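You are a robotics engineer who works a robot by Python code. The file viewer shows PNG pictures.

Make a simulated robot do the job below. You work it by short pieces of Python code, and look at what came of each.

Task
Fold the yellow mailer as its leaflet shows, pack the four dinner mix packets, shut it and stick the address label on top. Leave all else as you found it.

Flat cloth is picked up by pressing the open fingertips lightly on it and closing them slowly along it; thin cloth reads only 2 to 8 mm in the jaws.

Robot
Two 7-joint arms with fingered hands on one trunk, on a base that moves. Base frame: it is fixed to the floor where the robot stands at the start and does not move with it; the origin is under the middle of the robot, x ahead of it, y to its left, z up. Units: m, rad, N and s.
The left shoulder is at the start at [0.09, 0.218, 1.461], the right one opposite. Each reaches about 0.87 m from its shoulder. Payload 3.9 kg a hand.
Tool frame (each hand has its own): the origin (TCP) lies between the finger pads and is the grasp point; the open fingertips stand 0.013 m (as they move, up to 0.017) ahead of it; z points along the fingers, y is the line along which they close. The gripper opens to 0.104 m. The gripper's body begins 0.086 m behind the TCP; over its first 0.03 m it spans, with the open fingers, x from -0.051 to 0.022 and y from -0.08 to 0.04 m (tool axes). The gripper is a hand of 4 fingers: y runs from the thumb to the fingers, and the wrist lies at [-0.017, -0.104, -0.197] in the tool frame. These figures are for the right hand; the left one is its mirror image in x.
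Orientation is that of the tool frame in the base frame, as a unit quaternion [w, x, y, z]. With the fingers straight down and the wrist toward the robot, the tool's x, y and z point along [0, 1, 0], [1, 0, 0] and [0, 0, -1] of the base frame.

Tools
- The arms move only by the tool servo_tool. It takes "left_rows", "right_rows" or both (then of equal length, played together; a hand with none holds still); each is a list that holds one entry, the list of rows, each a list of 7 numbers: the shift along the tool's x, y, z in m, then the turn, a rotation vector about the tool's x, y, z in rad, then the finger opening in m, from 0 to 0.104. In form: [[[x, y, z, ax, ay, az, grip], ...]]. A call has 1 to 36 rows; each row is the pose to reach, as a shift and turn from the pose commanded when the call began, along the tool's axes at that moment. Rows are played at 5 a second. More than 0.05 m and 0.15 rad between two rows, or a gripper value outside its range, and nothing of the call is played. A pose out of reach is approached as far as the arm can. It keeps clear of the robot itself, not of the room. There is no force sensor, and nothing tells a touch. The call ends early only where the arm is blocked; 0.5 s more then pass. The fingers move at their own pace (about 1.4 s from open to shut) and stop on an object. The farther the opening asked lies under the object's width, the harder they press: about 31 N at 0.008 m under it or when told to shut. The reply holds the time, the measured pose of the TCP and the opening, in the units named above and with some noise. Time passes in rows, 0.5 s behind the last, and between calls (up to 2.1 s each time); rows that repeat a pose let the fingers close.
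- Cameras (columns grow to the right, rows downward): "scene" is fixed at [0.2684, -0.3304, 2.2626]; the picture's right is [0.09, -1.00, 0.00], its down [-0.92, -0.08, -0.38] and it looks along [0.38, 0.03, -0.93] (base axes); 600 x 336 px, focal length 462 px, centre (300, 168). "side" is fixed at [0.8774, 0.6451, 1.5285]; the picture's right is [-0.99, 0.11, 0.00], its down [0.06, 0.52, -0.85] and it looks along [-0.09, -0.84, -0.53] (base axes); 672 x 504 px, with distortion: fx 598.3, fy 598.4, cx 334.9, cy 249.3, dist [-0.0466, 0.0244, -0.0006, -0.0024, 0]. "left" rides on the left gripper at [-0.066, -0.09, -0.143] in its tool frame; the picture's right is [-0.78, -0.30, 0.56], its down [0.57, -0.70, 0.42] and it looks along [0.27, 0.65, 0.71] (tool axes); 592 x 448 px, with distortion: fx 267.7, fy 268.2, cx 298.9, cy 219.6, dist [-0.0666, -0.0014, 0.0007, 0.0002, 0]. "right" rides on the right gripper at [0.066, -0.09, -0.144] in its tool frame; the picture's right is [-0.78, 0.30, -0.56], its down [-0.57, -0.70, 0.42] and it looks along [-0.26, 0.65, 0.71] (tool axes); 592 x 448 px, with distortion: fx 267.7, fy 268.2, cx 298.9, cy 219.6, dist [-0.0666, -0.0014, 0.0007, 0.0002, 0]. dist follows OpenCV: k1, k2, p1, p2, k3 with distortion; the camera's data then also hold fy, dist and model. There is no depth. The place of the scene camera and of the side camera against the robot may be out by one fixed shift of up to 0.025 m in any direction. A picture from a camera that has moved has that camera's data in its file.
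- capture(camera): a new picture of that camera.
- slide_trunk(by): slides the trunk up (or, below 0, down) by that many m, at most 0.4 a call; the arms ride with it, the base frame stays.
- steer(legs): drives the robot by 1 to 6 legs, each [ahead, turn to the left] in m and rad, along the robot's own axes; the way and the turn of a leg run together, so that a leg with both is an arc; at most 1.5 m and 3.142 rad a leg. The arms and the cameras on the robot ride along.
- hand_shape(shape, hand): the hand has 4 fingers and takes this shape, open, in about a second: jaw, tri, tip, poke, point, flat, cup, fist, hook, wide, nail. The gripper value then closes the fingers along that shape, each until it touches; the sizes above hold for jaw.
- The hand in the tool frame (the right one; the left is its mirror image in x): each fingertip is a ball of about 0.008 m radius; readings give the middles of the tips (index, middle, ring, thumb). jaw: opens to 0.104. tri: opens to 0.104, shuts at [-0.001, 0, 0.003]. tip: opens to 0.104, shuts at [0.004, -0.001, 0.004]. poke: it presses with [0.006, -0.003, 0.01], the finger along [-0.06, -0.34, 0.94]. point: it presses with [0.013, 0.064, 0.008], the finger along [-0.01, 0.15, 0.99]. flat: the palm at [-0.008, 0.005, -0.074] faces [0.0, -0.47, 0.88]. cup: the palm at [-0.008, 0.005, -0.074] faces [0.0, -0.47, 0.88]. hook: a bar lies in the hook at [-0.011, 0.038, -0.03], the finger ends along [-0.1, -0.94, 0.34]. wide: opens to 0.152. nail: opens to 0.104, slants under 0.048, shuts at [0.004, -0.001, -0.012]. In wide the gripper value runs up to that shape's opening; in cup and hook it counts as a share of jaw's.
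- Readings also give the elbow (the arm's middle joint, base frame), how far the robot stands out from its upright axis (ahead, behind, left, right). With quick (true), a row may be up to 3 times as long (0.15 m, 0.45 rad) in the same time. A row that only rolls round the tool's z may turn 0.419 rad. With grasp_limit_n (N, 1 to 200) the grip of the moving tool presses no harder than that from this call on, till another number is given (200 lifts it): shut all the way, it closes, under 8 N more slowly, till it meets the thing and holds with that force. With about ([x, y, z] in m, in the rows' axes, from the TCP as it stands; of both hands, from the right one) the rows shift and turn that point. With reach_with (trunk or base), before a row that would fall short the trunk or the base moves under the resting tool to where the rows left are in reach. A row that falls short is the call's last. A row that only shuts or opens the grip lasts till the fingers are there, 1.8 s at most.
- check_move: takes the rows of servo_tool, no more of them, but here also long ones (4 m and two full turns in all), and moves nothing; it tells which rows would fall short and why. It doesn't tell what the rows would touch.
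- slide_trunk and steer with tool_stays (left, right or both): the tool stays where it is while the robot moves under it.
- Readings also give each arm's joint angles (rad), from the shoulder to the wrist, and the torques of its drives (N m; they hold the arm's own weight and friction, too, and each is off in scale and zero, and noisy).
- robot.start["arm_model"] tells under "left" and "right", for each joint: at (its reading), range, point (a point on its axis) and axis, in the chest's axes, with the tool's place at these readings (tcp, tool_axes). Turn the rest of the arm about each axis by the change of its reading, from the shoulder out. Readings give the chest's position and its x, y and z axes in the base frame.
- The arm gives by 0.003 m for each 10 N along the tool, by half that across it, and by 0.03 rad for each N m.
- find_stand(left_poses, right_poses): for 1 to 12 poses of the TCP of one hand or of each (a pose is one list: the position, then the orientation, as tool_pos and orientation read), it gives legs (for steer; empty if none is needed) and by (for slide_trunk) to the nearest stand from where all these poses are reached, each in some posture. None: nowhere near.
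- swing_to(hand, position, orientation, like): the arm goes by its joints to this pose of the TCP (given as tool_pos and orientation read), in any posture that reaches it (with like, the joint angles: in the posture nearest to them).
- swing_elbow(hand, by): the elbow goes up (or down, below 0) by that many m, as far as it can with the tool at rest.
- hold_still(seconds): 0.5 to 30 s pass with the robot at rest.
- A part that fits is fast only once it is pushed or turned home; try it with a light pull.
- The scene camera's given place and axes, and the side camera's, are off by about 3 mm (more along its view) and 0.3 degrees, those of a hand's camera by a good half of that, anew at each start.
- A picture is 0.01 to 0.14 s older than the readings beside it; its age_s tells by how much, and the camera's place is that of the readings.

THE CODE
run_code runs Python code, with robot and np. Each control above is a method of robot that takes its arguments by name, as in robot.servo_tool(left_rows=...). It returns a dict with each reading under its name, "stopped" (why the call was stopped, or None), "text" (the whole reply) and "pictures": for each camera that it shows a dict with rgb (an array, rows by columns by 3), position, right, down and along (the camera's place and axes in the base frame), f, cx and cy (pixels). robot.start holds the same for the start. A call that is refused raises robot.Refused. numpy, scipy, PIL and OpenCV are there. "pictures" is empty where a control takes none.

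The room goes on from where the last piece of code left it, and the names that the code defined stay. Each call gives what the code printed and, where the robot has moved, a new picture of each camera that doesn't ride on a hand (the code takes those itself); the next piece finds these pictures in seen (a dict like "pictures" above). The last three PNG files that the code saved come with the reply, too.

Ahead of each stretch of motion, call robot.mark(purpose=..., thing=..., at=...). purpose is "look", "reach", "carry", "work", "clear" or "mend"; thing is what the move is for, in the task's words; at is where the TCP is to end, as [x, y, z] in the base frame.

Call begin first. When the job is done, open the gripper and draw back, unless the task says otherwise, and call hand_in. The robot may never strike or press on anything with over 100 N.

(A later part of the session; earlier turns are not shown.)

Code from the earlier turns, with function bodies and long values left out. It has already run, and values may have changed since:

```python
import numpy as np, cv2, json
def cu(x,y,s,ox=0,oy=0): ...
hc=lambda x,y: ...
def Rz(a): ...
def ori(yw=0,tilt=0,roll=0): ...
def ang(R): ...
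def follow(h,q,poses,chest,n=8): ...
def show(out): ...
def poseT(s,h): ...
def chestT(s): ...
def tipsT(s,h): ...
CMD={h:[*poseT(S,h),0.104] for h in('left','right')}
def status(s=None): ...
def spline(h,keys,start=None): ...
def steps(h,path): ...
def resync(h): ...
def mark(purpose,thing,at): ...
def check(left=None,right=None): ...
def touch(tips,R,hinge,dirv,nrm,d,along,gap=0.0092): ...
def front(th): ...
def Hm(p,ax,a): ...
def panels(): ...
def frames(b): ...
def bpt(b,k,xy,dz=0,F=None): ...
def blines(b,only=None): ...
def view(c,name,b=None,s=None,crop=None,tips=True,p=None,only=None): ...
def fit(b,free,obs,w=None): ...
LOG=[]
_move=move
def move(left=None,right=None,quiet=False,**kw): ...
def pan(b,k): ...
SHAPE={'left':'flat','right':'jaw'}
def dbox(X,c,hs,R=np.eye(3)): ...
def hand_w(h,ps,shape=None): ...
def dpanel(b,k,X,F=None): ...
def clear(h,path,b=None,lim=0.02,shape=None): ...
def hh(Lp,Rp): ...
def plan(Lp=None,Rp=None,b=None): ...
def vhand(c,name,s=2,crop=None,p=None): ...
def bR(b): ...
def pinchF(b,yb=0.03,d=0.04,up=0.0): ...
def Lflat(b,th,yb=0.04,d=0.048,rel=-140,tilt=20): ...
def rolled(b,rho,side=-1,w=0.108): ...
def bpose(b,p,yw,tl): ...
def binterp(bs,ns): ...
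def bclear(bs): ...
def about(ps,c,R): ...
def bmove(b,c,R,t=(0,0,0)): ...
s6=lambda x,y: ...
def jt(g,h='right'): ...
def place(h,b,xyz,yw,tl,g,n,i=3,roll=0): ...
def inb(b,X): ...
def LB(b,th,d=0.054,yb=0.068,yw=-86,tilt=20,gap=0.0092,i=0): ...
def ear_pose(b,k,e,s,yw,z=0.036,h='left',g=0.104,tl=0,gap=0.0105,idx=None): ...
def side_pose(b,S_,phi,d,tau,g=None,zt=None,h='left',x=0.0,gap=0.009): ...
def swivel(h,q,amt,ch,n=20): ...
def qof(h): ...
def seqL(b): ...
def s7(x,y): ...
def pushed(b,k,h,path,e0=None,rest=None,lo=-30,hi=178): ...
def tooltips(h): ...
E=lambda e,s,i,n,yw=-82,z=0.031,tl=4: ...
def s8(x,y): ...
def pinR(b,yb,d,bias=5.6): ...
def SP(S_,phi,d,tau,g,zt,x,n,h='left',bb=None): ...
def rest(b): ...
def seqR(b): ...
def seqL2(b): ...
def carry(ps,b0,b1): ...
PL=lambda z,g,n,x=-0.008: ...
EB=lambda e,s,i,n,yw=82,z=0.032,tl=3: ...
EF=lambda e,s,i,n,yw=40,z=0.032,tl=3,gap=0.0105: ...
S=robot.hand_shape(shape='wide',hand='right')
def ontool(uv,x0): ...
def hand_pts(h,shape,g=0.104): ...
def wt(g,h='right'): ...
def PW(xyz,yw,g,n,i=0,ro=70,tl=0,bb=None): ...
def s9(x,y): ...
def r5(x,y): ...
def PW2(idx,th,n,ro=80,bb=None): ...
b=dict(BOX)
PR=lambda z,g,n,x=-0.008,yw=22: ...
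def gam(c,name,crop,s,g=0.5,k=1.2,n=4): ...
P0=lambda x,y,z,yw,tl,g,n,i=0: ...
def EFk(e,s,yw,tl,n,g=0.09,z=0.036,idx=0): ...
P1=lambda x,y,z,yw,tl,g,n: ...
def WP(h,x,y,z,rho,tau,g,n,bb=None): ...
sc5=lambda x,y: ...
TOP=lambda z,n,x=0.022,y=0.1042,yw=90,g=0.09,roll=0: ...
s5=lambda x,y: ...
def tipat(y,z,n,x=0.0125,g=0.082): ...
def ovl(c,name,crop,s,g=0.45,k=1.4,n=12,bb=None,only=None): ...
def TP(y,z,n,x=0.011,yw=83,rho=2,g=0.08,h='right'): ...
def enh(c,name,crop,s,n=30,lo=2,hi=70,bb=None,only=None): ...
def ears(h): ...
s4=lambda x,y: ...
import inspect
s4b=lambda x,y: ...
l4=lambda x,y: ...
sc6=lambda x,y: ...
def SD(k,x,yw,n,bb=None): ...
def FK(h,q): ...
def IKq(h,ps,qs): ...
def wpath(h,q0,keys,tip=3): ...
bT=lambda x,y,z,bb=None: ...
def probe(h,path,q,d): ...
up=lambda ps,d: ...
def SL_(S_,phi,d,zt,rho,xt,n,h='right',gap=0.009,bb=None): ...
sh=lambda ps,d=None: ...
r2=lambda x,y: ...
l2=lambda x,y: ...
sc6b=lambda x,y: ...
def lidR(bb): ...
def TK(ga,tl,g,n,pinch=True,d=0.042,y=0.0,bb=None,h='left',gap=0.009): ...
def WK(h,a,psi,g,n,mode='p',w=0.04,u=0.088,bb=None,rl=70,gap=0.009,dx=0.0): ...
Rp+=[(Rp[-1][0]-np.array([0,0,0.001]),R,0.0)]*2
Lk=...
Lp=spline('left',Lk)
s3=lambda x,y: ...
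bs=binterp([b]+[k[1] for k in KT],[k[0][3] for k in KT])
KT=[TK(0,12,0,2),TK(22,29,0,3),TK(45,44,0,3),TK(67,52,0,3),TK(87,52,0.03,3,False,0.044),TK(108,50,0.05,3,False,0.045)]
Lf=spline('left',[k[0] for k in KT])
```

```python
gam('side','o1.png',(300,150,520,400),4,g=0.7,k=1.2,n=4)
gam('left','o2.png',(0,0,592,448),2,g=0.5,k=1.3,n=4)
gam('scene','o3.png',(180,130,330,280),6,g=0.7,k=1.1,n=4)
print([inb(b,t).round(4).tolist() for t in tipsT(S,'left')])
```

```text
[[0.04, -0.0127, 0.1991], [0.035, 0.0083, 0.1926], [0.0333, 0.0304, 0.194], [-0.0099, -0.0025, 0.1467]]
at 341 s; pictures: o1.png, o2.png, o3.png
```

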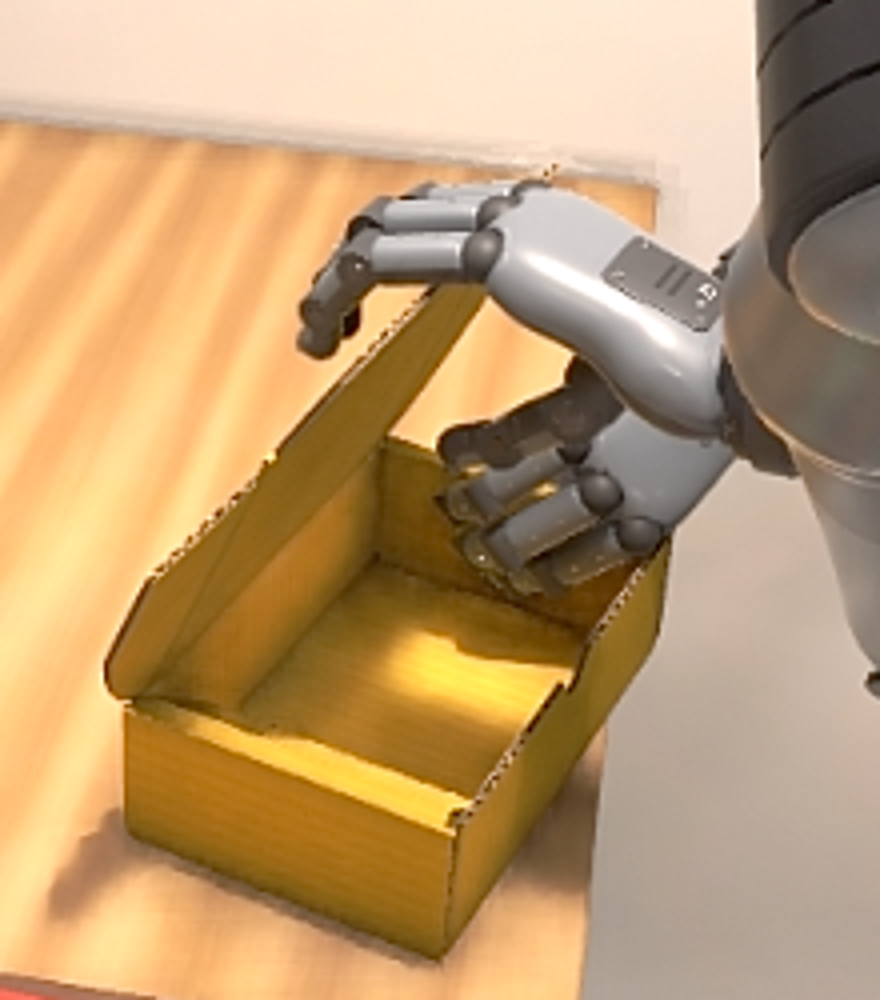

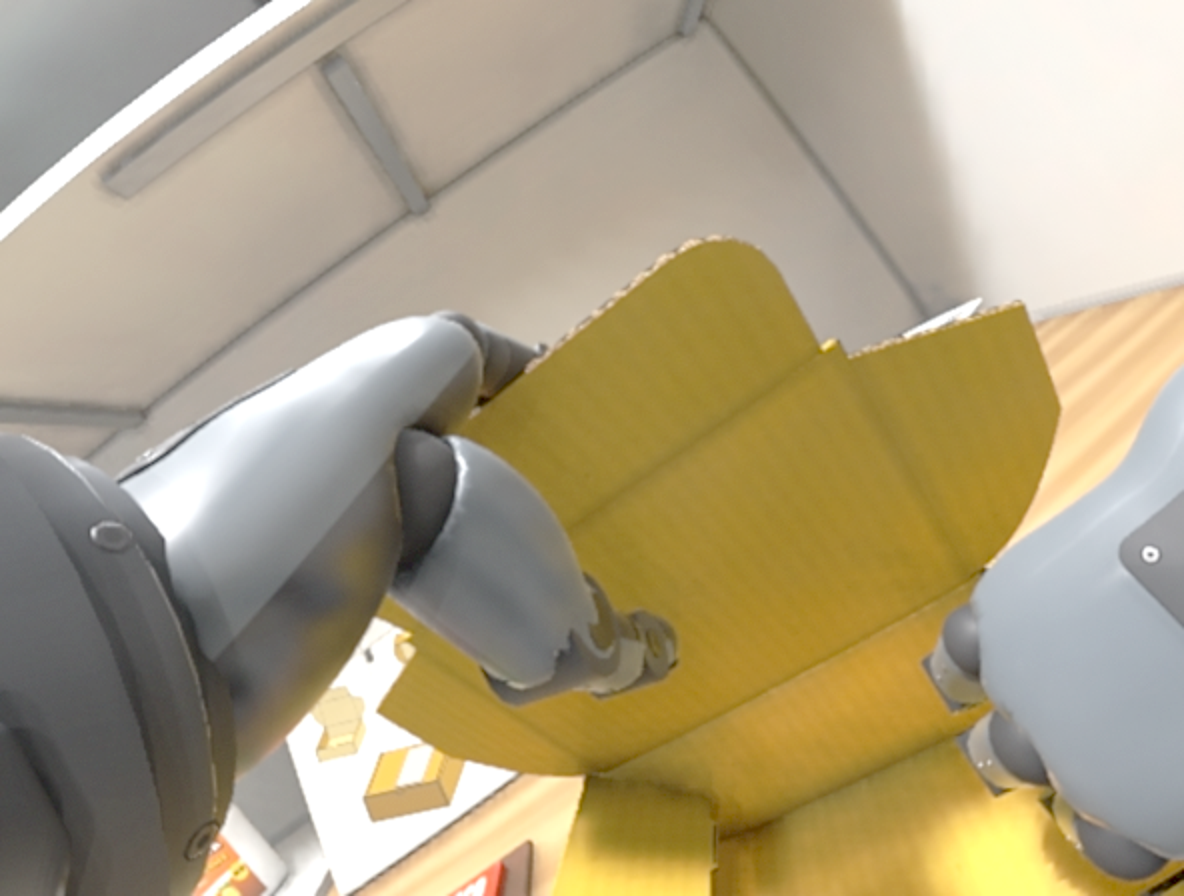

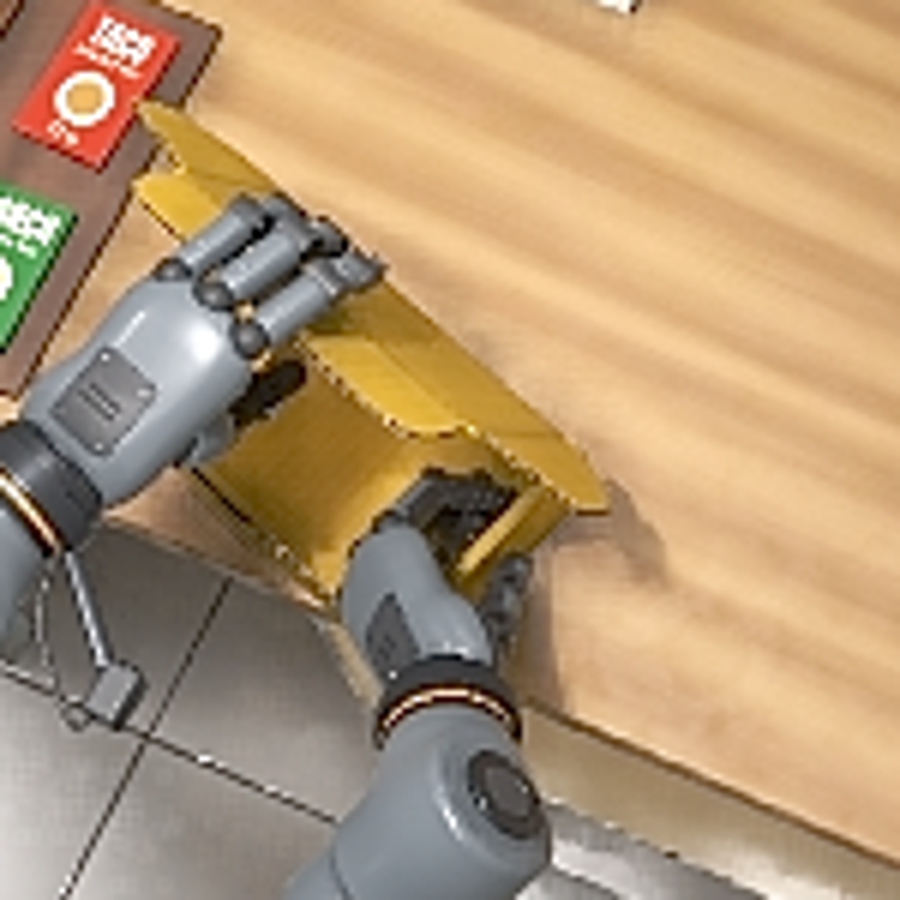

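```python
b['tuck']=10; b['lid']=30
s4c=lambda x,y: cu(x,y,4,300,150)
obs=[('side','lid',(0.258,0.097),s4c(268,459)),('side','wL',(0.232,0.151),s4c(150,577)),('side','SL',(0.0675,0.108),s4c(127,832)),('side','SL',(-0.0675,0.108),s4c(442,957)),
('left','lid',(0.258,-0.097),hc(833,343)),('left','wR',(0.232,-0.151),hc(1024,302)),('left','wR',(0.188,-0.151),hc(1060,405)),('left','wL',(0.232,0.151),hc(378,711)),('left','tuck',(0.316,-0.076),hc(688,243)),('left','tuck',(0.300,-0.092),hc(765,255)),('left','B',(0.129,0.097),hc(590,777)),('left','B',(0.129,-0.097),hc(978,568)),
('scene','lid',(0.258,-0.097),sc6b(473,428)),('scene','wR',(0.232,-0.151),sc6b(575,512)),('scene','wL',(0.232,0.151),sc6b(136,107)),('scene','tuck',(0.316,-0.076),sc6b(388,425))]
fit(b,['x','y','yaw','B','lid','tuck'],obs)
ovl('left','o1.png',(0,0,592,448),2,g=0.5,k=1.3,n=4)
ovl('scene','o2.png',(180,130,330,280),6,g=0.7,k=1.1,n=4)
p,R=poseT(S,'left')
for nm,k,xy in [('edge','tuck',(0.316,0)),('hinge','tuck',(0.258,0)),('lidh','lid',(0.129,0))]:
    X=bpt(b,k,xy); print(nm,inb(b,X).round(4),'tool',((X-p)@R).round(4))
print([ (l[0]['clock'],l[0]['left_joint torques']) for l in LOG[-2:]])
```

```text
{'x': -0.0309, 'y': 0.2271, 'yaw': -19.2, 'B': 84.9, 'lid': 27.7, 'tuck': 15.0} res [2.9 2.6 0.8 1.4 1.5 1.4 2.8 2.2 1.4 2.3 7.6 4.  0.9 0.9 1.2 2.2]
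edge [-0.0131  0.      0.2292] tool [ 0.0017  0.0234 -0.0582]
hinge [ 0.0223 -0.      0.1833] tool [ 0.0015  0.0148 -0.0008]
lidh [0.072  0.     0.0643] tool [ 0.0016 -0.0367  0.1175]
[(336.9, [16.89, 4.13, 6.22, -4.5, -0.79, -0.26, 0.14]), (341.0, [12.95, 2.27, 3.94, 0.31, -0.5, -0.11, 0.04])]
at 341 s; pictures: o1.png, o2.png
```

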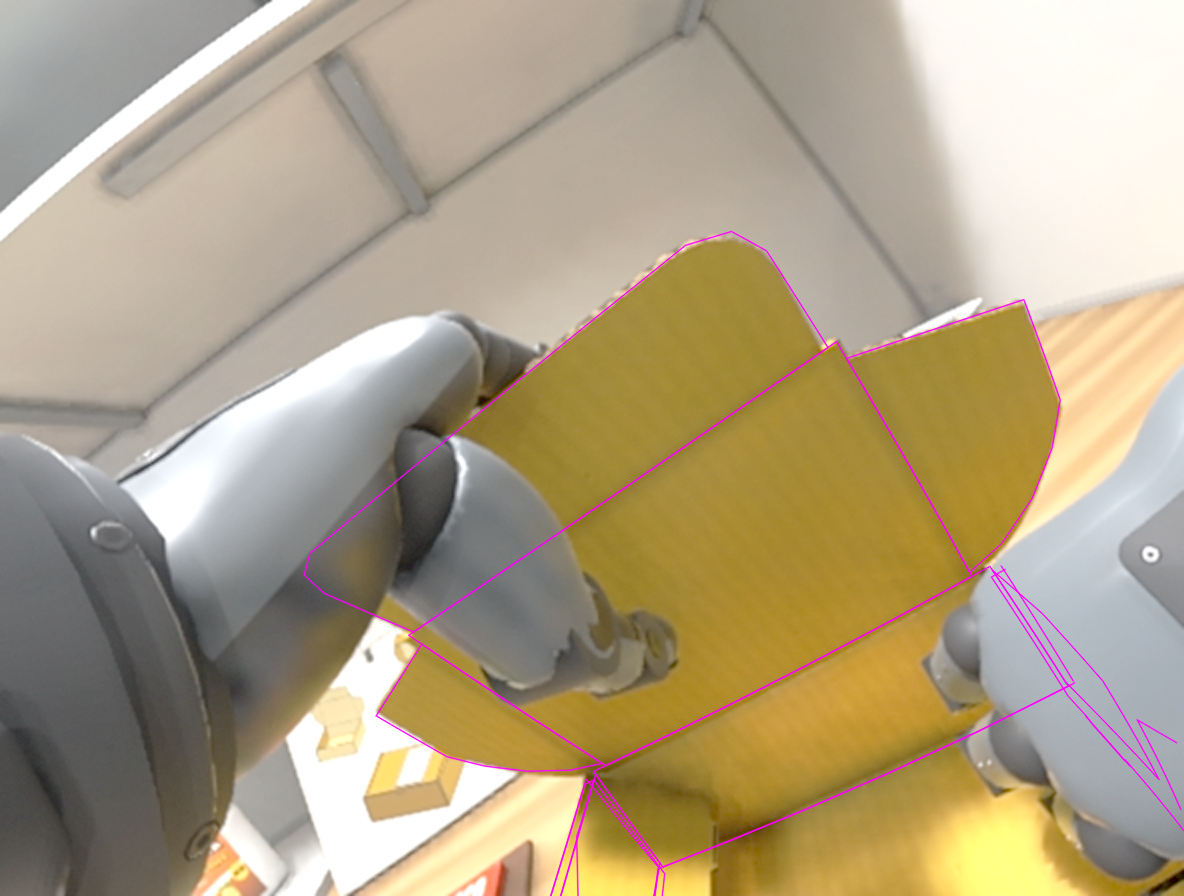

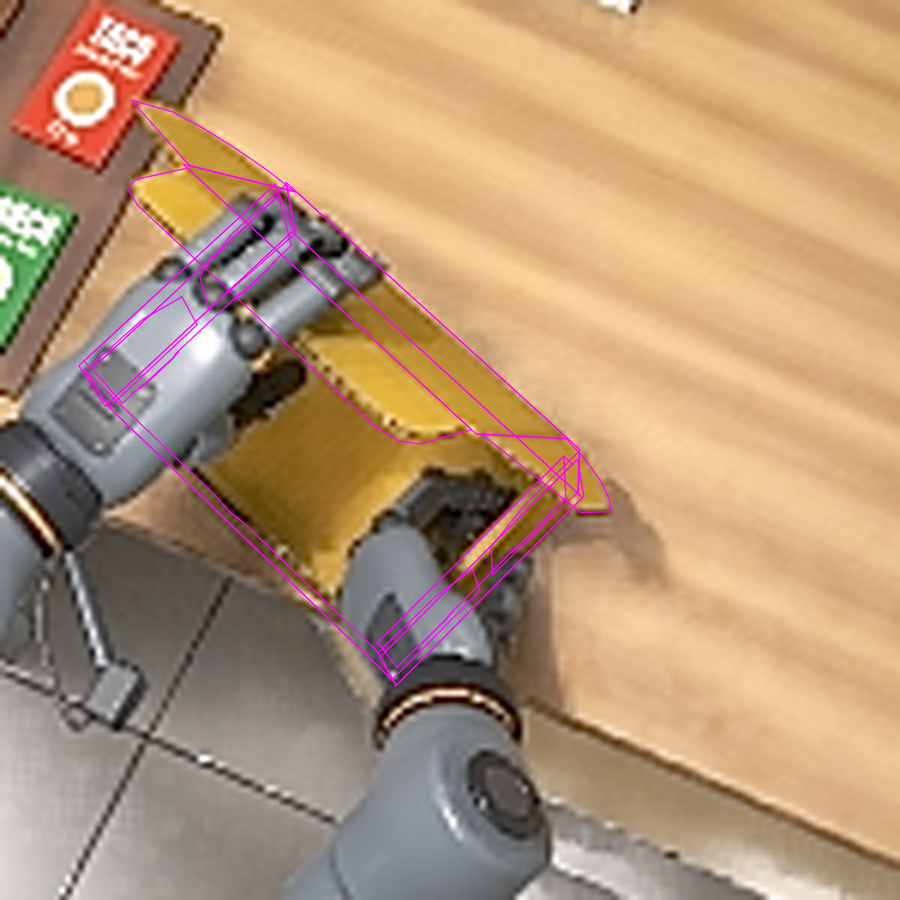

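```python
mark('mend','mailer tuck flap',CMD['left'][0])
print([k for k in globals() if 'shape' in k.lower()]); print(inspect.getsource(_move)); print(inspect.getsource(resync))
```

```text
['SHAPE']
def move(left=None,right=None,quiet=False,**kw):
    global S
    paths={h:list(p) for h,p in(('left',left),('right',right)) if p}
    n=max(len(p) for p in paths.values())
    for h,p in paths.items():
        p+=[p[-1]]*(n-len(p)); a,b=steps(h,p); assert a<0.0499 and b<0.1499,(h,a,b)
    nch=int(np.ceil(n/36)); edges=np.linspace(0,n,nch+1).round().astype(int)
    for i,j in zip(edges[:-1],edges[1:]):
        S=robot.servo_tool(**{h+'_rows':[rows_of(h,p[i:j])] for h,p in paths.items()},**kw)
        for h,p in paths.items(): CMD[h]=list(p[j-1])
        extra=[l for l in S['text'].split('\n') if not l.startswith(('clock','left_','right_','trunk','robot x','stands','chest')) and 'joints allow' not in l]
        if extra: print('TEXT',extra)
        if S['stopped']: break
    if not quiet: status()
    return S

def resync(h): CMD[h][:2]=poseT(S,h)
at 341 s; pictures: none, as the robot has not moved
```

```python
print(SHAPE)
S=robot.hand_shape(shape='wide',hand='left'); CMD['left'][2]=0.152
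if isinstance(SHAPE,dict): SHAPE['left']='wide'
status()
gam('side','o1.png',(300,150,520,400),4,g=0.7,k=1.2,n=4)
ovl('left','o2.png',(0,0,592,448),2,g=0.5,k=1.3,n=4)
```

```text
{'left': 'jaw', 'right': 'wide'}
t 342.0 stopped None chest [-0.528  0.318  0.461]
left wide [-0.0189  0.2205  0.169 ] [-18.3  45.9  -0.1] w 0.143 dev [ 1.  -3.  -0.8] [-0.1  0.1 -0.2] elb [-0.16  0.56  0.45] q [1.539, 0.4, -2.19, 1.892, -0.284, -1.503, 2.428]
   tips [[0.0219, 0.1912, 0.2374], [0.031, 0.2162, 0.2354], [0.037, 0.2408, 0.2368], [-0.0791, 0.24, 0.1185]]
right wide [-0.0553  0.1239  0.0302] [ 74.4  -1.  -46. ] w 0.0064 dev [ 0.1 -1.1 -0.1] [-0.2  0.  -0.1] elb [-0.49 -0.12  0.28] q [-0.267, 0.92, -0.632, 2.077, -0.065, -0.372, -0.36]
   tips [[-0.0555, 0.1346, 0.0226], [-0.0419, 0.1313, 0.0352], [-0.0322, 0.128, 0.0523], [-0.0571, 0.1139, 0.0293]]
at 342 s; pictures: scene, side, o1.png, o2.png
```

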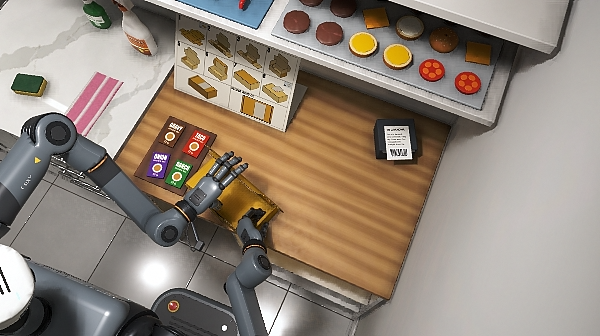

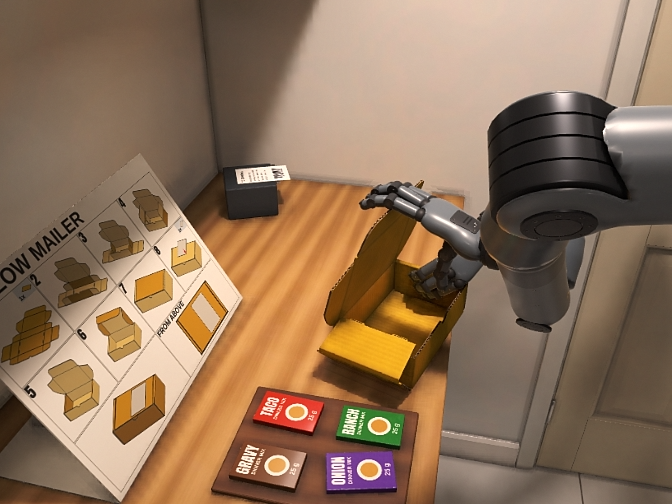

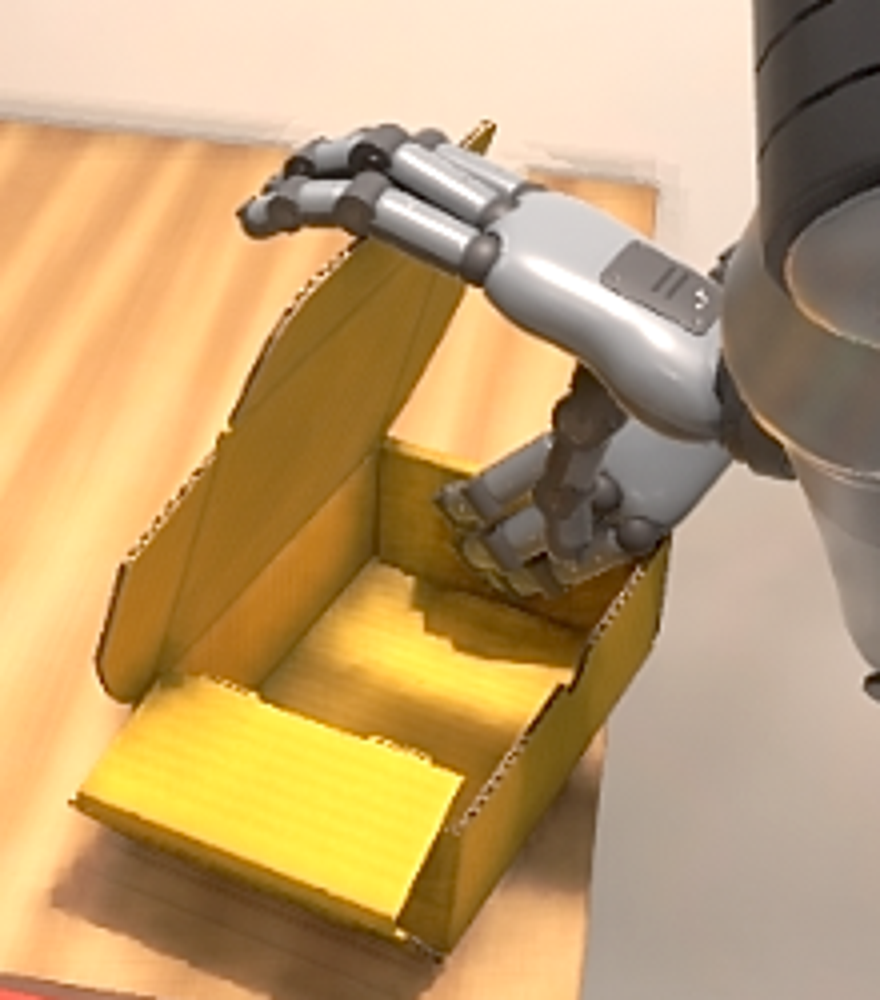

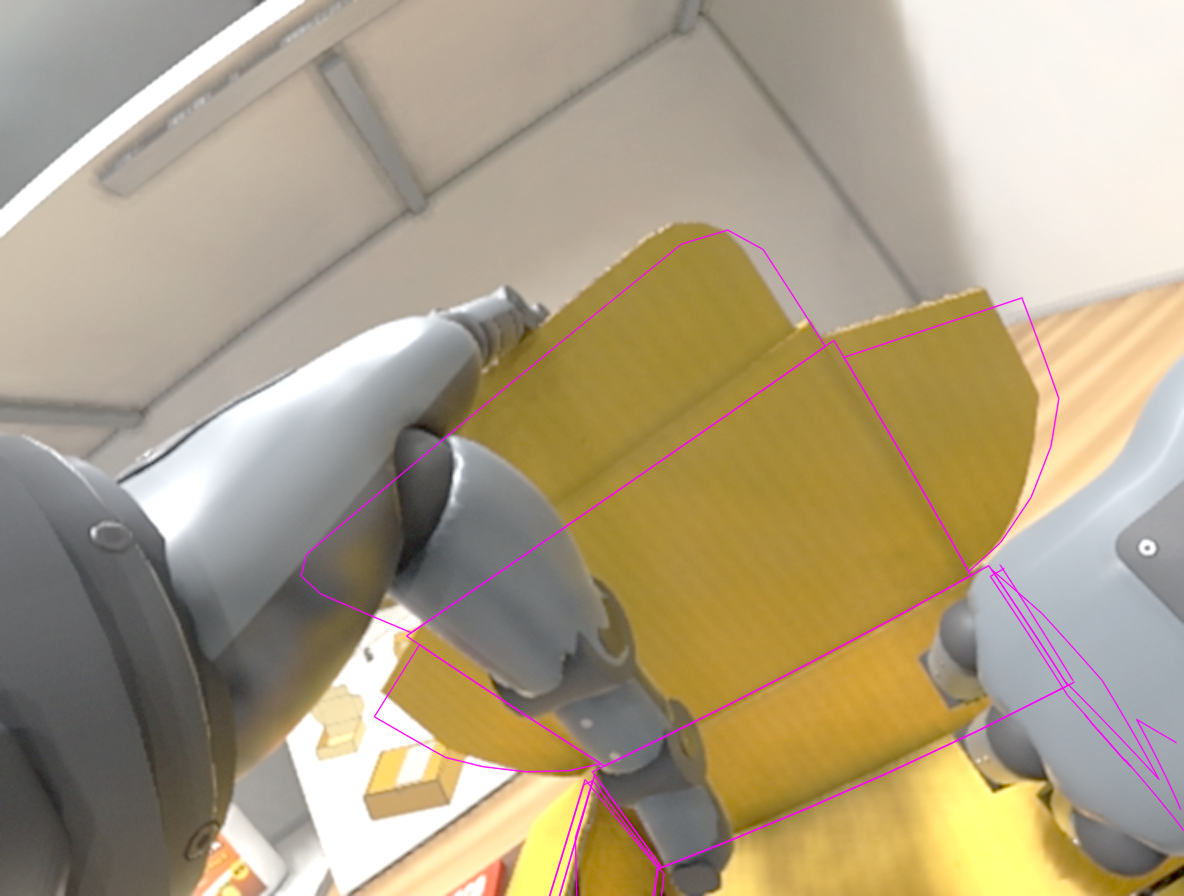

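```python
b.update(SL=62,rL=59,IL=59,lid=18,tuck=10)
obs=[('side','SL',(0.0675,0.171),s4c(73,802)),('side','SL',(-0.0675,0.171),s4c(398,932)),('side','IL',(0.0605,0.2385),s4c(163,676)),('side','IL',(-0.0605,0.2385),s4c(464,774)),('side','SL',(-0.0675,0.108),s4c(442,957)),
('side','lid',(0.258,0.097),s4c(224,433)),('side','wL',(0.232,0.151),s4c(124,562)),('side','F',(-0.129,0.105),s4c(457,828)),('side','tuck',(0.316,-0.076),s4c(486,122)),('side','IR',(0.0605,-0.2385),s4c(380,562)),
('left','lid',(0.258,-0.097),hc(805,320)),('left','wR',(0.232,-0.151),hc(987,290)),('left','wR',(0.188,-0.151),hc(1038,398)),('left','wL',(0.232,0.151),hc(383,692)),('left','tuck',(0.316,-0.076),hc(672,224)),('left','B',(0.129,0.097),hc(590,773))]
fit(b,['x','y','yaw','B','F','lid','tuck','SL','IL'],obs)
ovl('side','o1.png',(300,150,520,400),4,g=0.7,k=1.2,n=4)
ovl('scene','o2.png',(180,130,330,280),6,g=0.7,k=1.1,n=4)
gam('left','o3.png',(230,360,400,448),6,g=0.5,k=1.3,n=6)
```

```text
{'x': -0.0282, 'y': 0.2253, 'yaw': -18.0, 'B': 90.4, 'F': 89.3, 'lid': 12.8, 'tuck': 11.9, 'SL': 48.4, 'IL': 58.1} res [1.7 0.7 1.7 1.1 0.2 1.5 0.6 1.  3.2 0.9 2.2 1.5 5.  1.9 5.1 5.5]
at 342 s; pictures: o1.png, o2.png, o3.png
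```

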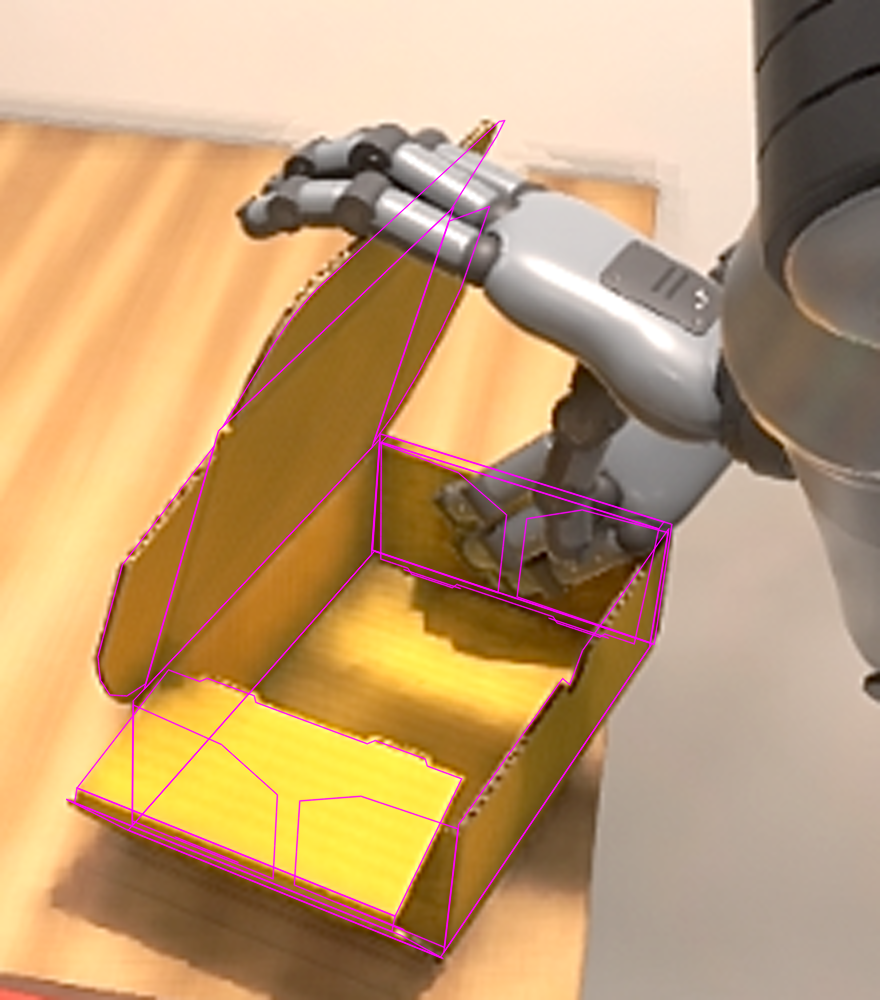

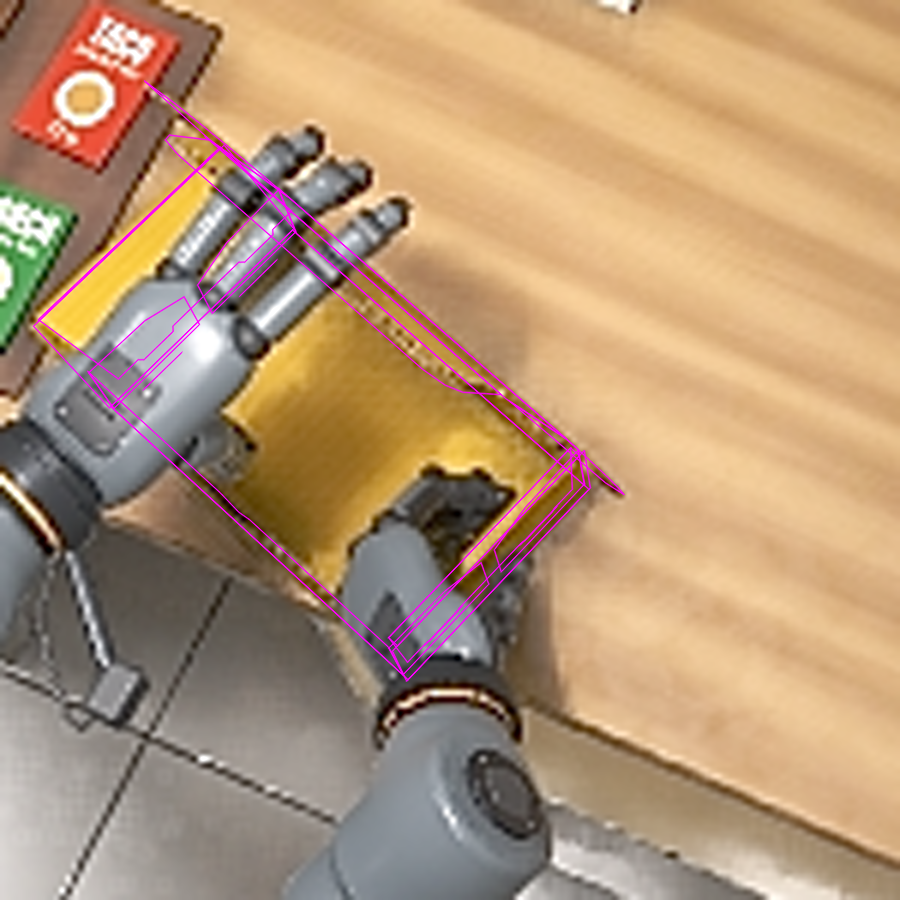

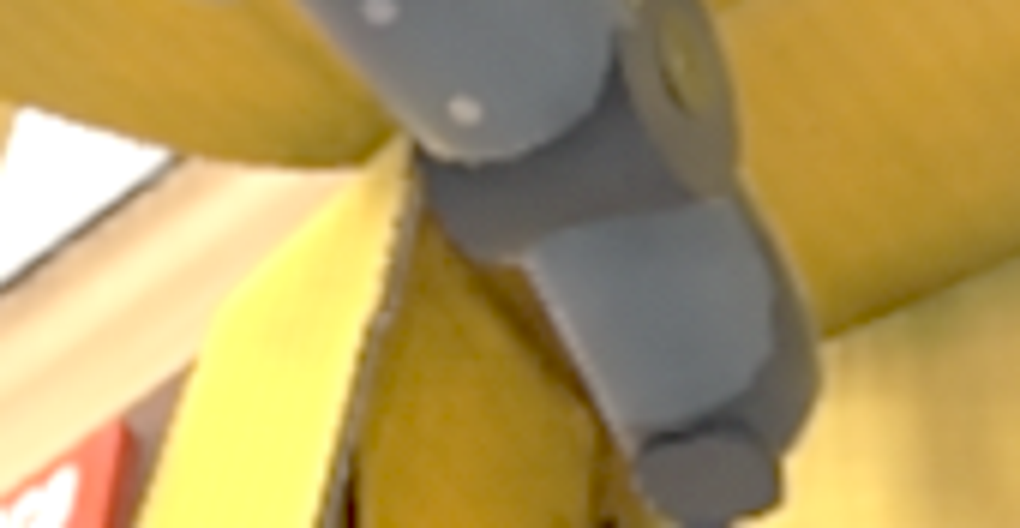

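```python
bu=dict(b,B=86,lid=1.1,tuck=3)
def TH(S_,zt,tau,g,rho,xt,n,gap=0.009,h='left'):
    b_=dict(bu,SL=S_); h2,d2,n2,_=pan(b_,'SL'); R=WP(h,0,0,0,rho,tau,g,1)[1]
    return (h2+zt*d2+gap*n2+xt*bR(b)[:,0]-R@jt(g,h)[3],R,g,n)
p,R,g=CMD['left'][:3]; Rb=Rz(np.radians(b['yaw']))
Lk=[(p+Rb@np.array([0.008,0.012,0.04]),Rb@ori(-6,46),0.135,3),(bT(-0.004,0.085,0.205),Rb@ori(-42,40,4),0.104,5),(bT(-0.012,0.14,0.12),WP('left',0,0,0,12,36,0,1)[1]@np.eye(3),0.085,7),TH(48,0.046,38,0.078,10,-0.006,4,gap=0.021)]
Lp=spline('left',Lk)
plan(Lp,None,[dict(b)]*2+[bu]*(len(Lp)-2))
KS=[(TH(50,0.04,38,0.072,10,-0.006,2),dict(bu,SL=50)),(TH(70,0.037,31,0.064,12,-0.005,3),dict(bu,SL=70))]+[SL_(*a,n,h='left',bb=bu)[:2] for a,n in [((90,120,0.048,0.033,17,-0.004),3),((91.5,146,0.049,0.030,28,0.002),3),((91,163,0.049,0.0275,38,0.007),3),((90,179,0.0415,0.0285,46,0.011),4)]]
for k in KS: print(round(k[0][2],4),ang(k[0][1]),[inb(b,k[0][0]+k[0][1]@t).round(4).tolist() for t in jt(k[0][2],'left')]); clear('left',[k[0][:3]],k[1],lim=0.01)
```

```text
left n 19 steps [0.024 0.168]
  err 0.255 ymin 0.29 marg 0.10
  q [ 1.09  0.94 -1.44  1.84 -2.15  0.    2.9 ] err 0.255 elb [-0.23  0.73  0.41] wr [-0.12  0.43  0.27] ymin 0.38 marg 0.10 j7
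every row is in reach
left 
  left near: tuck 5mm(rpip@0), SL 8mm(ttip@16), rL 8mm(ttip@16), IL -1mm(itip@18), board 13mm(td@18), table 14mm(ttip@18)
  hand-hand (np.float64(0.07), 'ttip', 'mmcp', 0)
0.072 [-115.7   37.3   12.6] [[-0.0254, 0.0698, 0.0765], [-0.0042, 0.0698, 0.0803], [0.0173, 0.0723, 0.0873], [-0.006, 0.1406, 0.0269]]
  left near: SL -0mm(ttip@0), rL 1mm(td@0), IL 6mm(itip@0)
0.064 [-115.1   30.3   13.9] [[-0.023, 0.0594, 0.07], [-0.0024, 0.0594, 0.0744], [0.0185, 0.0614, 0.0824], [-0.005, 0.1291, 0.0337]]
  left near: SL -0mm(ttip@0), rL 8mm(td@0), IL 3mm(itip@0)
0.0476 [-114.2   19.5   18.1] [[-0.0188, 0.0567, 0.0518], [0.0006, 0.0567, 0.0577], [0.0198, 0.0581, 0.0675], [-0.004, 0.117, 0.035]]
  left near: eFL 3mm(ttip@0), eBL 7mm(ttip@0), SL -0mm(ttip@0), IL -0mm(itip@0)
0.0336 [-110.1    3.9   28.1] [[-0.0066, 0.0667, 0.0301], [0.0107, 0.0667, 0.0393], [0.027, 0.067, 0.0525], [0.002, 0.1162, 0.0322]]
  left near: eFL 4mm(ttip@0), eBL 3mm(ttip@0), SL -0mm(ttip@0), IL -0mm(itip@0)
0.022 [-105.2   -3.7   38.1] [[0.0034, 0.0788, 0.0212], [0.0184, 0.0788, 0.0329], [0.0318, 0.0785, 0.0484], [0.007, 0.1165, 0.0297]]
  left near: base 10mm(itip@0), eFL 7mm(ttip@0), eBL 2mm(ttip@0), SL -0mm(ttip@0), IL -0mm(itip@0)
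0.0088 [-106.5   -1.5   46. ] [[0.0073, 0.0923, 0.0237], [0.0201, 0.0923, 0.037], [0.0308, 0.0921, 0.0537], [0.011, 0.117, 0.0305]]
  left near: F 5mm(imcp@0), eFL 8mm(itip@0), eBL 3mm(ttip@0), SL -0mm(ttip@0), rL 6mm(rtip@0), IL -0mm(itip@0)
at 342 s; pictures: scene, side
```

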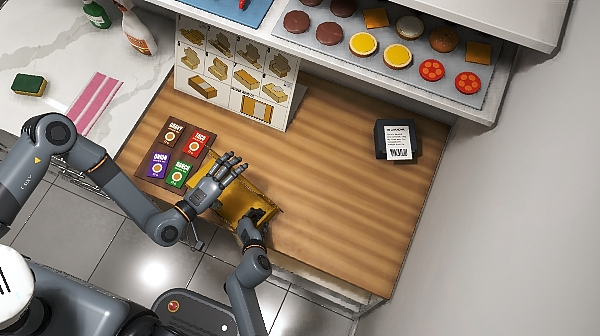

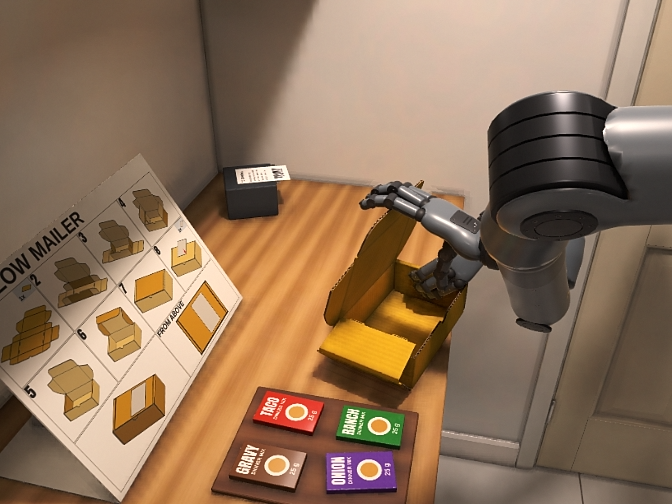

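```python
cp,cR=chestT(S); q0=np.array(S['left_joint angles'])
pre=TH(48,0.046,42,0.082,10,-0.006,4,gap=0.021)
qv=IKq('left',pre,[1.1,0.7,-1.8,1.55,-0.3,0.7,1.0]); print(q0,qv.round(2))
W=lambda t:q0[4:]+(qv[4:]-q0[4:])*t
th=pre[0]+pre[1]@jt(pre[2],'left')[3]
La,Q=wpath('left',q0,[(bT(-0.052,0.025,0.16),W(0.10),0.135,3),(bT(-0.06,0.115,0.16),W(0.45),0.104,5),(bT(-0.025,0.175,0.085),W(0.85),0.088,5),(th,W(1),0.082,3)])
for ps,q in zip(La,Q): print(q.round(2),inb(b,ps[0]+ps[1]@jt(ps[2],'left')[1]).round(3),inb(b,ps[0]+ps[1]@jt(ps[2],'left')[3]).round(3),ang(ps[1]))
print(ang(pre[1]))
```

```text
[ 1.539  0.4   -2.19   1.892 -0.284 -1.503  2.428] [ 0.96  0.5  -1.67  0.71 -0.02  1.37  0.67]
[ 1.57  0.44 -2.18  1.94 -0.28 -1.46  2.4 ] [0.071 0.009 0.236] [-0.049  0.004  0.122] [-20.9  44.6   1.2]
[ 1.64  0.53 -2.17  2.01 -0.27 -1.35  2.33] [0.07  0.006 0.25 ] [-0.05   0.014  0.147] [-27.   41.5   4.6]
[ 1.69  0.6  -2.17  2.06 -0.26 -1.22  2.25] [0.067 0.003 0.251] [-0.052  0.025  0.16 ] [-33.6  37.3   8.5]
[ 1.72  0.65 -2.17  2.07 -0.24 -1.06  2.16] [0.064 0.003 0.235] [-0.054  0.039  0.16 ] [-40.5  31.7  12.2]
[ 1.75  0.71 -2.19  2.07 -0.23 -0.87  2.04] [0.057 0.005 0.218] [-0.057  0.058  0.16 ] [-48.2  24.7  15.3]
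[ 1.78  0.77 -2.2   2.06 -0.21 -0.66  1.91] [0.046 0.01  0.199] [-0.059  0.079  0.16 ] [-56.4  17.3  16.9]
[ 1.8   0.82 -2.22  2.03 -0.18 -0.43  1.77] [0.032 0.017 0.183] [-0.061  0.099  0.16 ] [-65.   10.7  16.8]
[ 1.81  0.85 -2.23  1.99 -0.16 -0.21  1.64] [0.016 0.022 0.172] [-0.06   0.115  0.16 ] [-74.    5.7  15.4]
[ 1.81  0.85 -2.23  1.91 -0.14  0.02  1.5 ] [0.002 0.029 0.159] [-0.056  0.13   0.155] [-83.7   2.   13. ]
[ 1.77  0.82 -2.24  1.78 -0.12  0.27  1.35] [-0.011  0.038  0.141] [-0.049  0.145  0.142] [-94.4  -0.2   9.4]
[ 1.72  0.77 -2.24  1.62 -0.1   0.51  1.2 ] [-0.023  0.05   0.122] [-0.04   0.159  0.124] [-1.05e+02 -1.00e-01  5.60e+00]
[ 1.65  0.7  -2.24  1.45 -0.08  0.74  1.06] [-0.033  0.063  0.106] [-0.032  0.17   0.104] [-114.5    2.1    2.7]
[ 1.58  0.63 -2.24  1.28 -0.06  0.94  0.94] [-0.04   0.072  0.092] [-0.025  0.175  0.085] [-122.3    5.4    1.1]
[ 1.51  0.55 -2.24  1.11 -0.04  1.1   0.84] [-0.044  0.075  0.079] [-0.019  0.174  0.066] [-128.5    9.     0.8]
[ 1.42  0.45 -2.24  0.91 -0.03  1.25  0.75] [-0.045  0.073  0.064] [-0.012  0.166  0.045] [-133.7   12.4    1.7]
[ 1.32  0.34 -2.23  0.7  -0.02  1.37  0.67] [-0.043  0.066  0.046] [-0.006  0.154  0.022] [-137.7   15.     3.5]
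[-116.9   41.2   13.3]
at 342 s; pictures: none, as the robot has not moved
```

```python
pre=TH(48,0.046,40,0.084,14,-0.006,4,gap=0.021); th=pre[0]+pre[1]@jt(pre[2],'left')[3]
for it in range(8):
    qv=IKq('left',pre,Q[-1])
    La,Q=wpath('left',q0,[(bT(-0.052,0.025,0.16),W(0.10),0.135,3),(bT(-0.06,0.115,0.16),W(0.45),0.104,5),(bT(-0.025,0.175,0.085),W(0.85),0.09,5),(th,W(1),0.084,4)])
print(qv.round(2))
for ps,q in list(zip(La,Q))[::2]: print(q.round(2),inb(b,ps[0]+ps[1]@jt(ps[2],'left')[1]).round(3),inb(b,ps[0]+ps[1]@jt(ps[2],'left')[3]).round(3),ang(ps[1]))
print(ang(pre[1]),steps('left',La))
La[-1]=pre[:3]
plan(La,None,[dict(b)]*2+[bu]*(len(La)-2))
```

```text
[ 1.32  0.48 -2.42  1.    0.76  1.32  0.28]
[ 1.57  0.44 -2.18  1.94 -0.27 -1.46  2.39] [0.072 0.009 0.235] [-0.049  0.004  0.122] [-20.8  44.2   1.5]
[ 1.7   0.58 -2.15  2.06 -0.18 -1.22  2.21] [0.071 0.005 0.246] [-0.052  0.025  0.16 ] [-32.5  35.2   9.4]
[ 1.76  0.68 -2.16  2.07 -0.06 -0.89  1.96] [0.063 0.01  0.208] [-0.057  0.058  0.16 ] [-44.9  20.6  15.2]
[ 1.81  0.79 -2.19  2.04  0.1  -0.45  1.63] [0.04  0.026 0.174] [-0.061  0.099  0.16 ] [-59.2   6.7  13.3]
[ 1.81  0.85 -2.24  1.93  0.27 -0.    1.29] [0.017 0.038 0.159] [-0.056  0.13   0.155] [-75.    3.2   5.8]
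[ 1.72  0.81 -2.31  1.69  0.45  0.5   0.91] [0.004 0.059 0.142] [-0.04   0.159  0.122] [-90.6  11.8  -0.3]
[ 1.58  0.72 -2.37  1.44  0.6   0.89  0.6 ] [-0.003  0.079  0.127] [-0.025  0.175  0.085] [-101.7   24.6    2.3]
[ 1.45  0.61 -2.41  1.23  0.69  1.15  0.41] [-0.008  0.085  0.11 ] [-0.015  0.172  0.054] [-110.9   33.5    9.4]
[ 1.32  0.47 -2.43  1.    0.76  1.32  0.28] [-0.011  0.076  0.085] [-0.006  0.154  0.022] [-119.8   38.1   17.9]
[-119.5   38.6   18. ] (np.float64(0.019217634970451532), 0.18162408347193598)
left n 17 steps [0.019 0.182]
  err 0.000 ymin 0.29 marg 0.24
  q [ 0.96  0.56 -1.66  0.84 -0.03  1.27  0.61] err 0.000 elb [-0.22  0.64  0.32] wr [0.05 0.54 0.14] ymin 0.49 marg 0.74 j6
every row is in reach
left 
  left near: tuck 0mm(rtip@3), lid 8mm(rtip@5), SL 10mm(ttip@15), rL 10mm(ttip@15), IL 4mm(itip@16), board 13mm(td@16), table 14mm(ttip@16)
  hand-hand (np.float64(0.072), 'ttip', 'mmcp', 0)
at 342 s; pictures: scene, side
```

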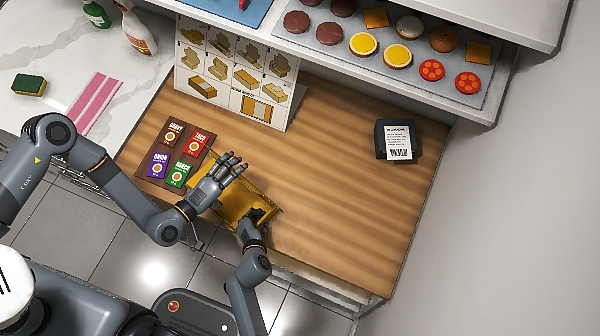

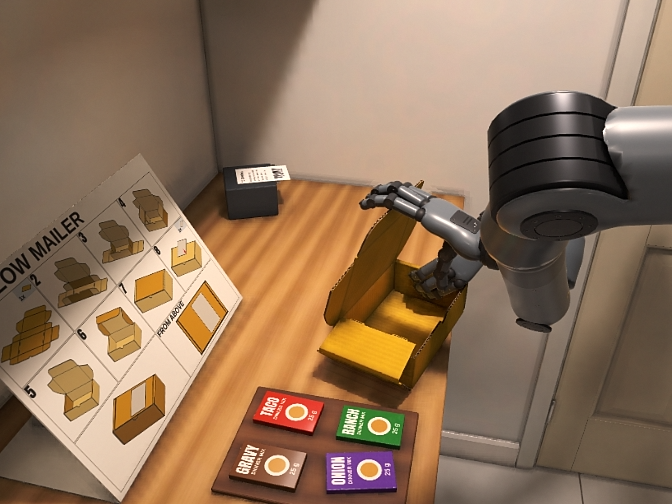

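```python
for it in range(6):
    qv=IKq('left',pre,Q[-1])
    La,Q=wpath('left',q0,[(bT(-0.056,0.015,0.185),W(0.06),0.13,3),(bT(-0.066,0.105,0.20),W(0.42),0.10,6),(bT(-0.027,0.175,0.092),W(0.85),0.09,7),(th,W(1),0.084,4)])
for ps,q in list(zip(La,Q))[:10]: print(q.round(2),inb(b,ps[0]+ps[1]@jt(ps[2],'left')[1]).round(3),inb(b,ps[0]+ps[1]@jt(ps[2],'left')[3]).round(3),ang(ps[1]))
La[-1]=pre[:3]
plan(La,None,[dict(b)]*2+[bu]*(len(La)-2))
o=follow('left',q0,[x[:2] for x in La],chestT(S),3); show(o[6:14])
```

```text
[ 1.58  0.44 -2.18  1.95 -0.27 -1.48  2.41] [0.068 0.01  0.241] [-0.05   0.002  0.127] [-19.6  45.1   0.2]
[ 1.65  0.53 -2.16  2.06 -0.25 -1.41  2.36] [0.062 0.009 0.267] [-0.053  0.008  0.163] [-22.9  43.3   1.6]
[ 1.71  0.6  -2.14  2.12 -0.22 -1.33  2.3 ] [0.056 0.009 0.279] [-0.056  0.015  0.185] [-27.   40.7   4.2]
[ 1.74  0.65 -2.14  2.15 -0.18 -1.23  2.22] [0.055 0.009 0.271] [-0.059  0.025  0.19 ] [-32.   36.2   7.9]
[ 1.78  0.71 -2.14  2.17 -0.13 -1.08  2.1 ] [0.052 0.01  0.259] [-0.061  0.04   0.193] [-38.2  29.9  11.6]
[ 1.82  0.77 -2.15  2.18 -0.06 -0.89  1.96] [0.047 0.014 0.246] [-0.064  0.057  0.196] [-44.6  22.8  14.1]
[ 1.85  0.83 -2.16  2.17  0.01 -0.7   1.82] [0.04  0.02  0.232] [-0.065  0.075  0.198] [-51.1  16.   14.7]
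[ 1.87  0.88 -2.17  2.15  0.08 -0.5   1.67] [0.031 0.026 0.221] [-0.066  0.092  0.2  ] [-57.6  10.8  13.6]
[ 1.88  0.92 -2.19  2.12  0.15 -0.32  1.53] [0.022 0.03  0.215] [-0.066  0.105  0.2  ] [-63.9   7.6  11.4]
[ 1.88  0.94 -2.21  2.07  0.22 -0.14  1.39] [0.015 0.034 0.207] [-0.064  0.117  0.196] [-70.1   6.2   8.6]
left n 20 steps [0.031 0.161]
  err 0.000 ymin 0.29 marg 0.26
  q [ 0.97  0.57 -1.7   0.85  0.01  1.27  0.59] err 0.000 elb [-0.22  0.64  0.33] wr [0.05 0.54 0.14] ymin 0.49 marg 0.74 j6
every row is in reach
left 
  left near: tuck 10mm(mpip@0), SL 7mm(ttip@18), rL 7mm(ttip@18), IL 4mm(itip@19), board 13mm(td@19), table 14mm(ttip@19)
  hand-hand (np.float64(0.073), 'ttip', 'mmcp', 0)
  q [ 1.98  0.77 -2.28  2.15 -0.06 -0.66  2.01] err 0.000 elb [-0.2   0.62  0.61] wr [-0.15  0.37  0.37] ymin 0.33 marg 0.29 j3
  q [ 2.01  0.81 -2.31  2.11 -0.08 -0.45  1.94] err 0.000 elb [-0.2   0.63  0.61] wr [-0.13  0.39  0.38] ymin 0.35 marg 0.26 j3
  q [ 1.99  0.86 -2.31  2.06 -0.13 -0.25  1.89] err 0.000 elb [-0.21  0.65  0.61] wr [-0.11  0.4   0.39] ymin 0.36 marg 0.26 j3
  q [ 1.92  0.91 -2.26  1.99 -0.19 -0.06  1.83] err 0.000 elb [-0.21  0.66  0.6 ] wr [-0.09  0.42  0.39] ymin 0.37 marg 0.31 j3
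  q [ 1.8   0.95 -2.17  1.9  -0.23  0.13  1.73] err 0.000 elb [-0.21  0.68  0.57] wr [-0.06  0.43  0.38] ymin 0.39 marg 0.39 j3
  q [ 1.65  0.97 -2.07  1.8  -0.23  0.3   1.6 ] err 0.000 elb [-0.21  0.7   0.54] wr [-0.04  0.45  0.36] ymin 0.40 marg 0.50 j3
  q [ 1.51  0.97 -1.97  1.68 -0.2   0.47  1.44] err 0.000 elb [-0.21  0.71  0.5 ] wr [-0.01  0.47  0.33] ymin 0.42 marg 0.59 j3
  q [ 1.39  0.95 -1.9   1.57 -0.16  0.62  1.28] err 0.000 elb [-0.21  0.71  0.47] wr [0.01 0.5  0.31] ymin 0.44 marg 0.67 j3
at 342 s; pictures: scene, side
```

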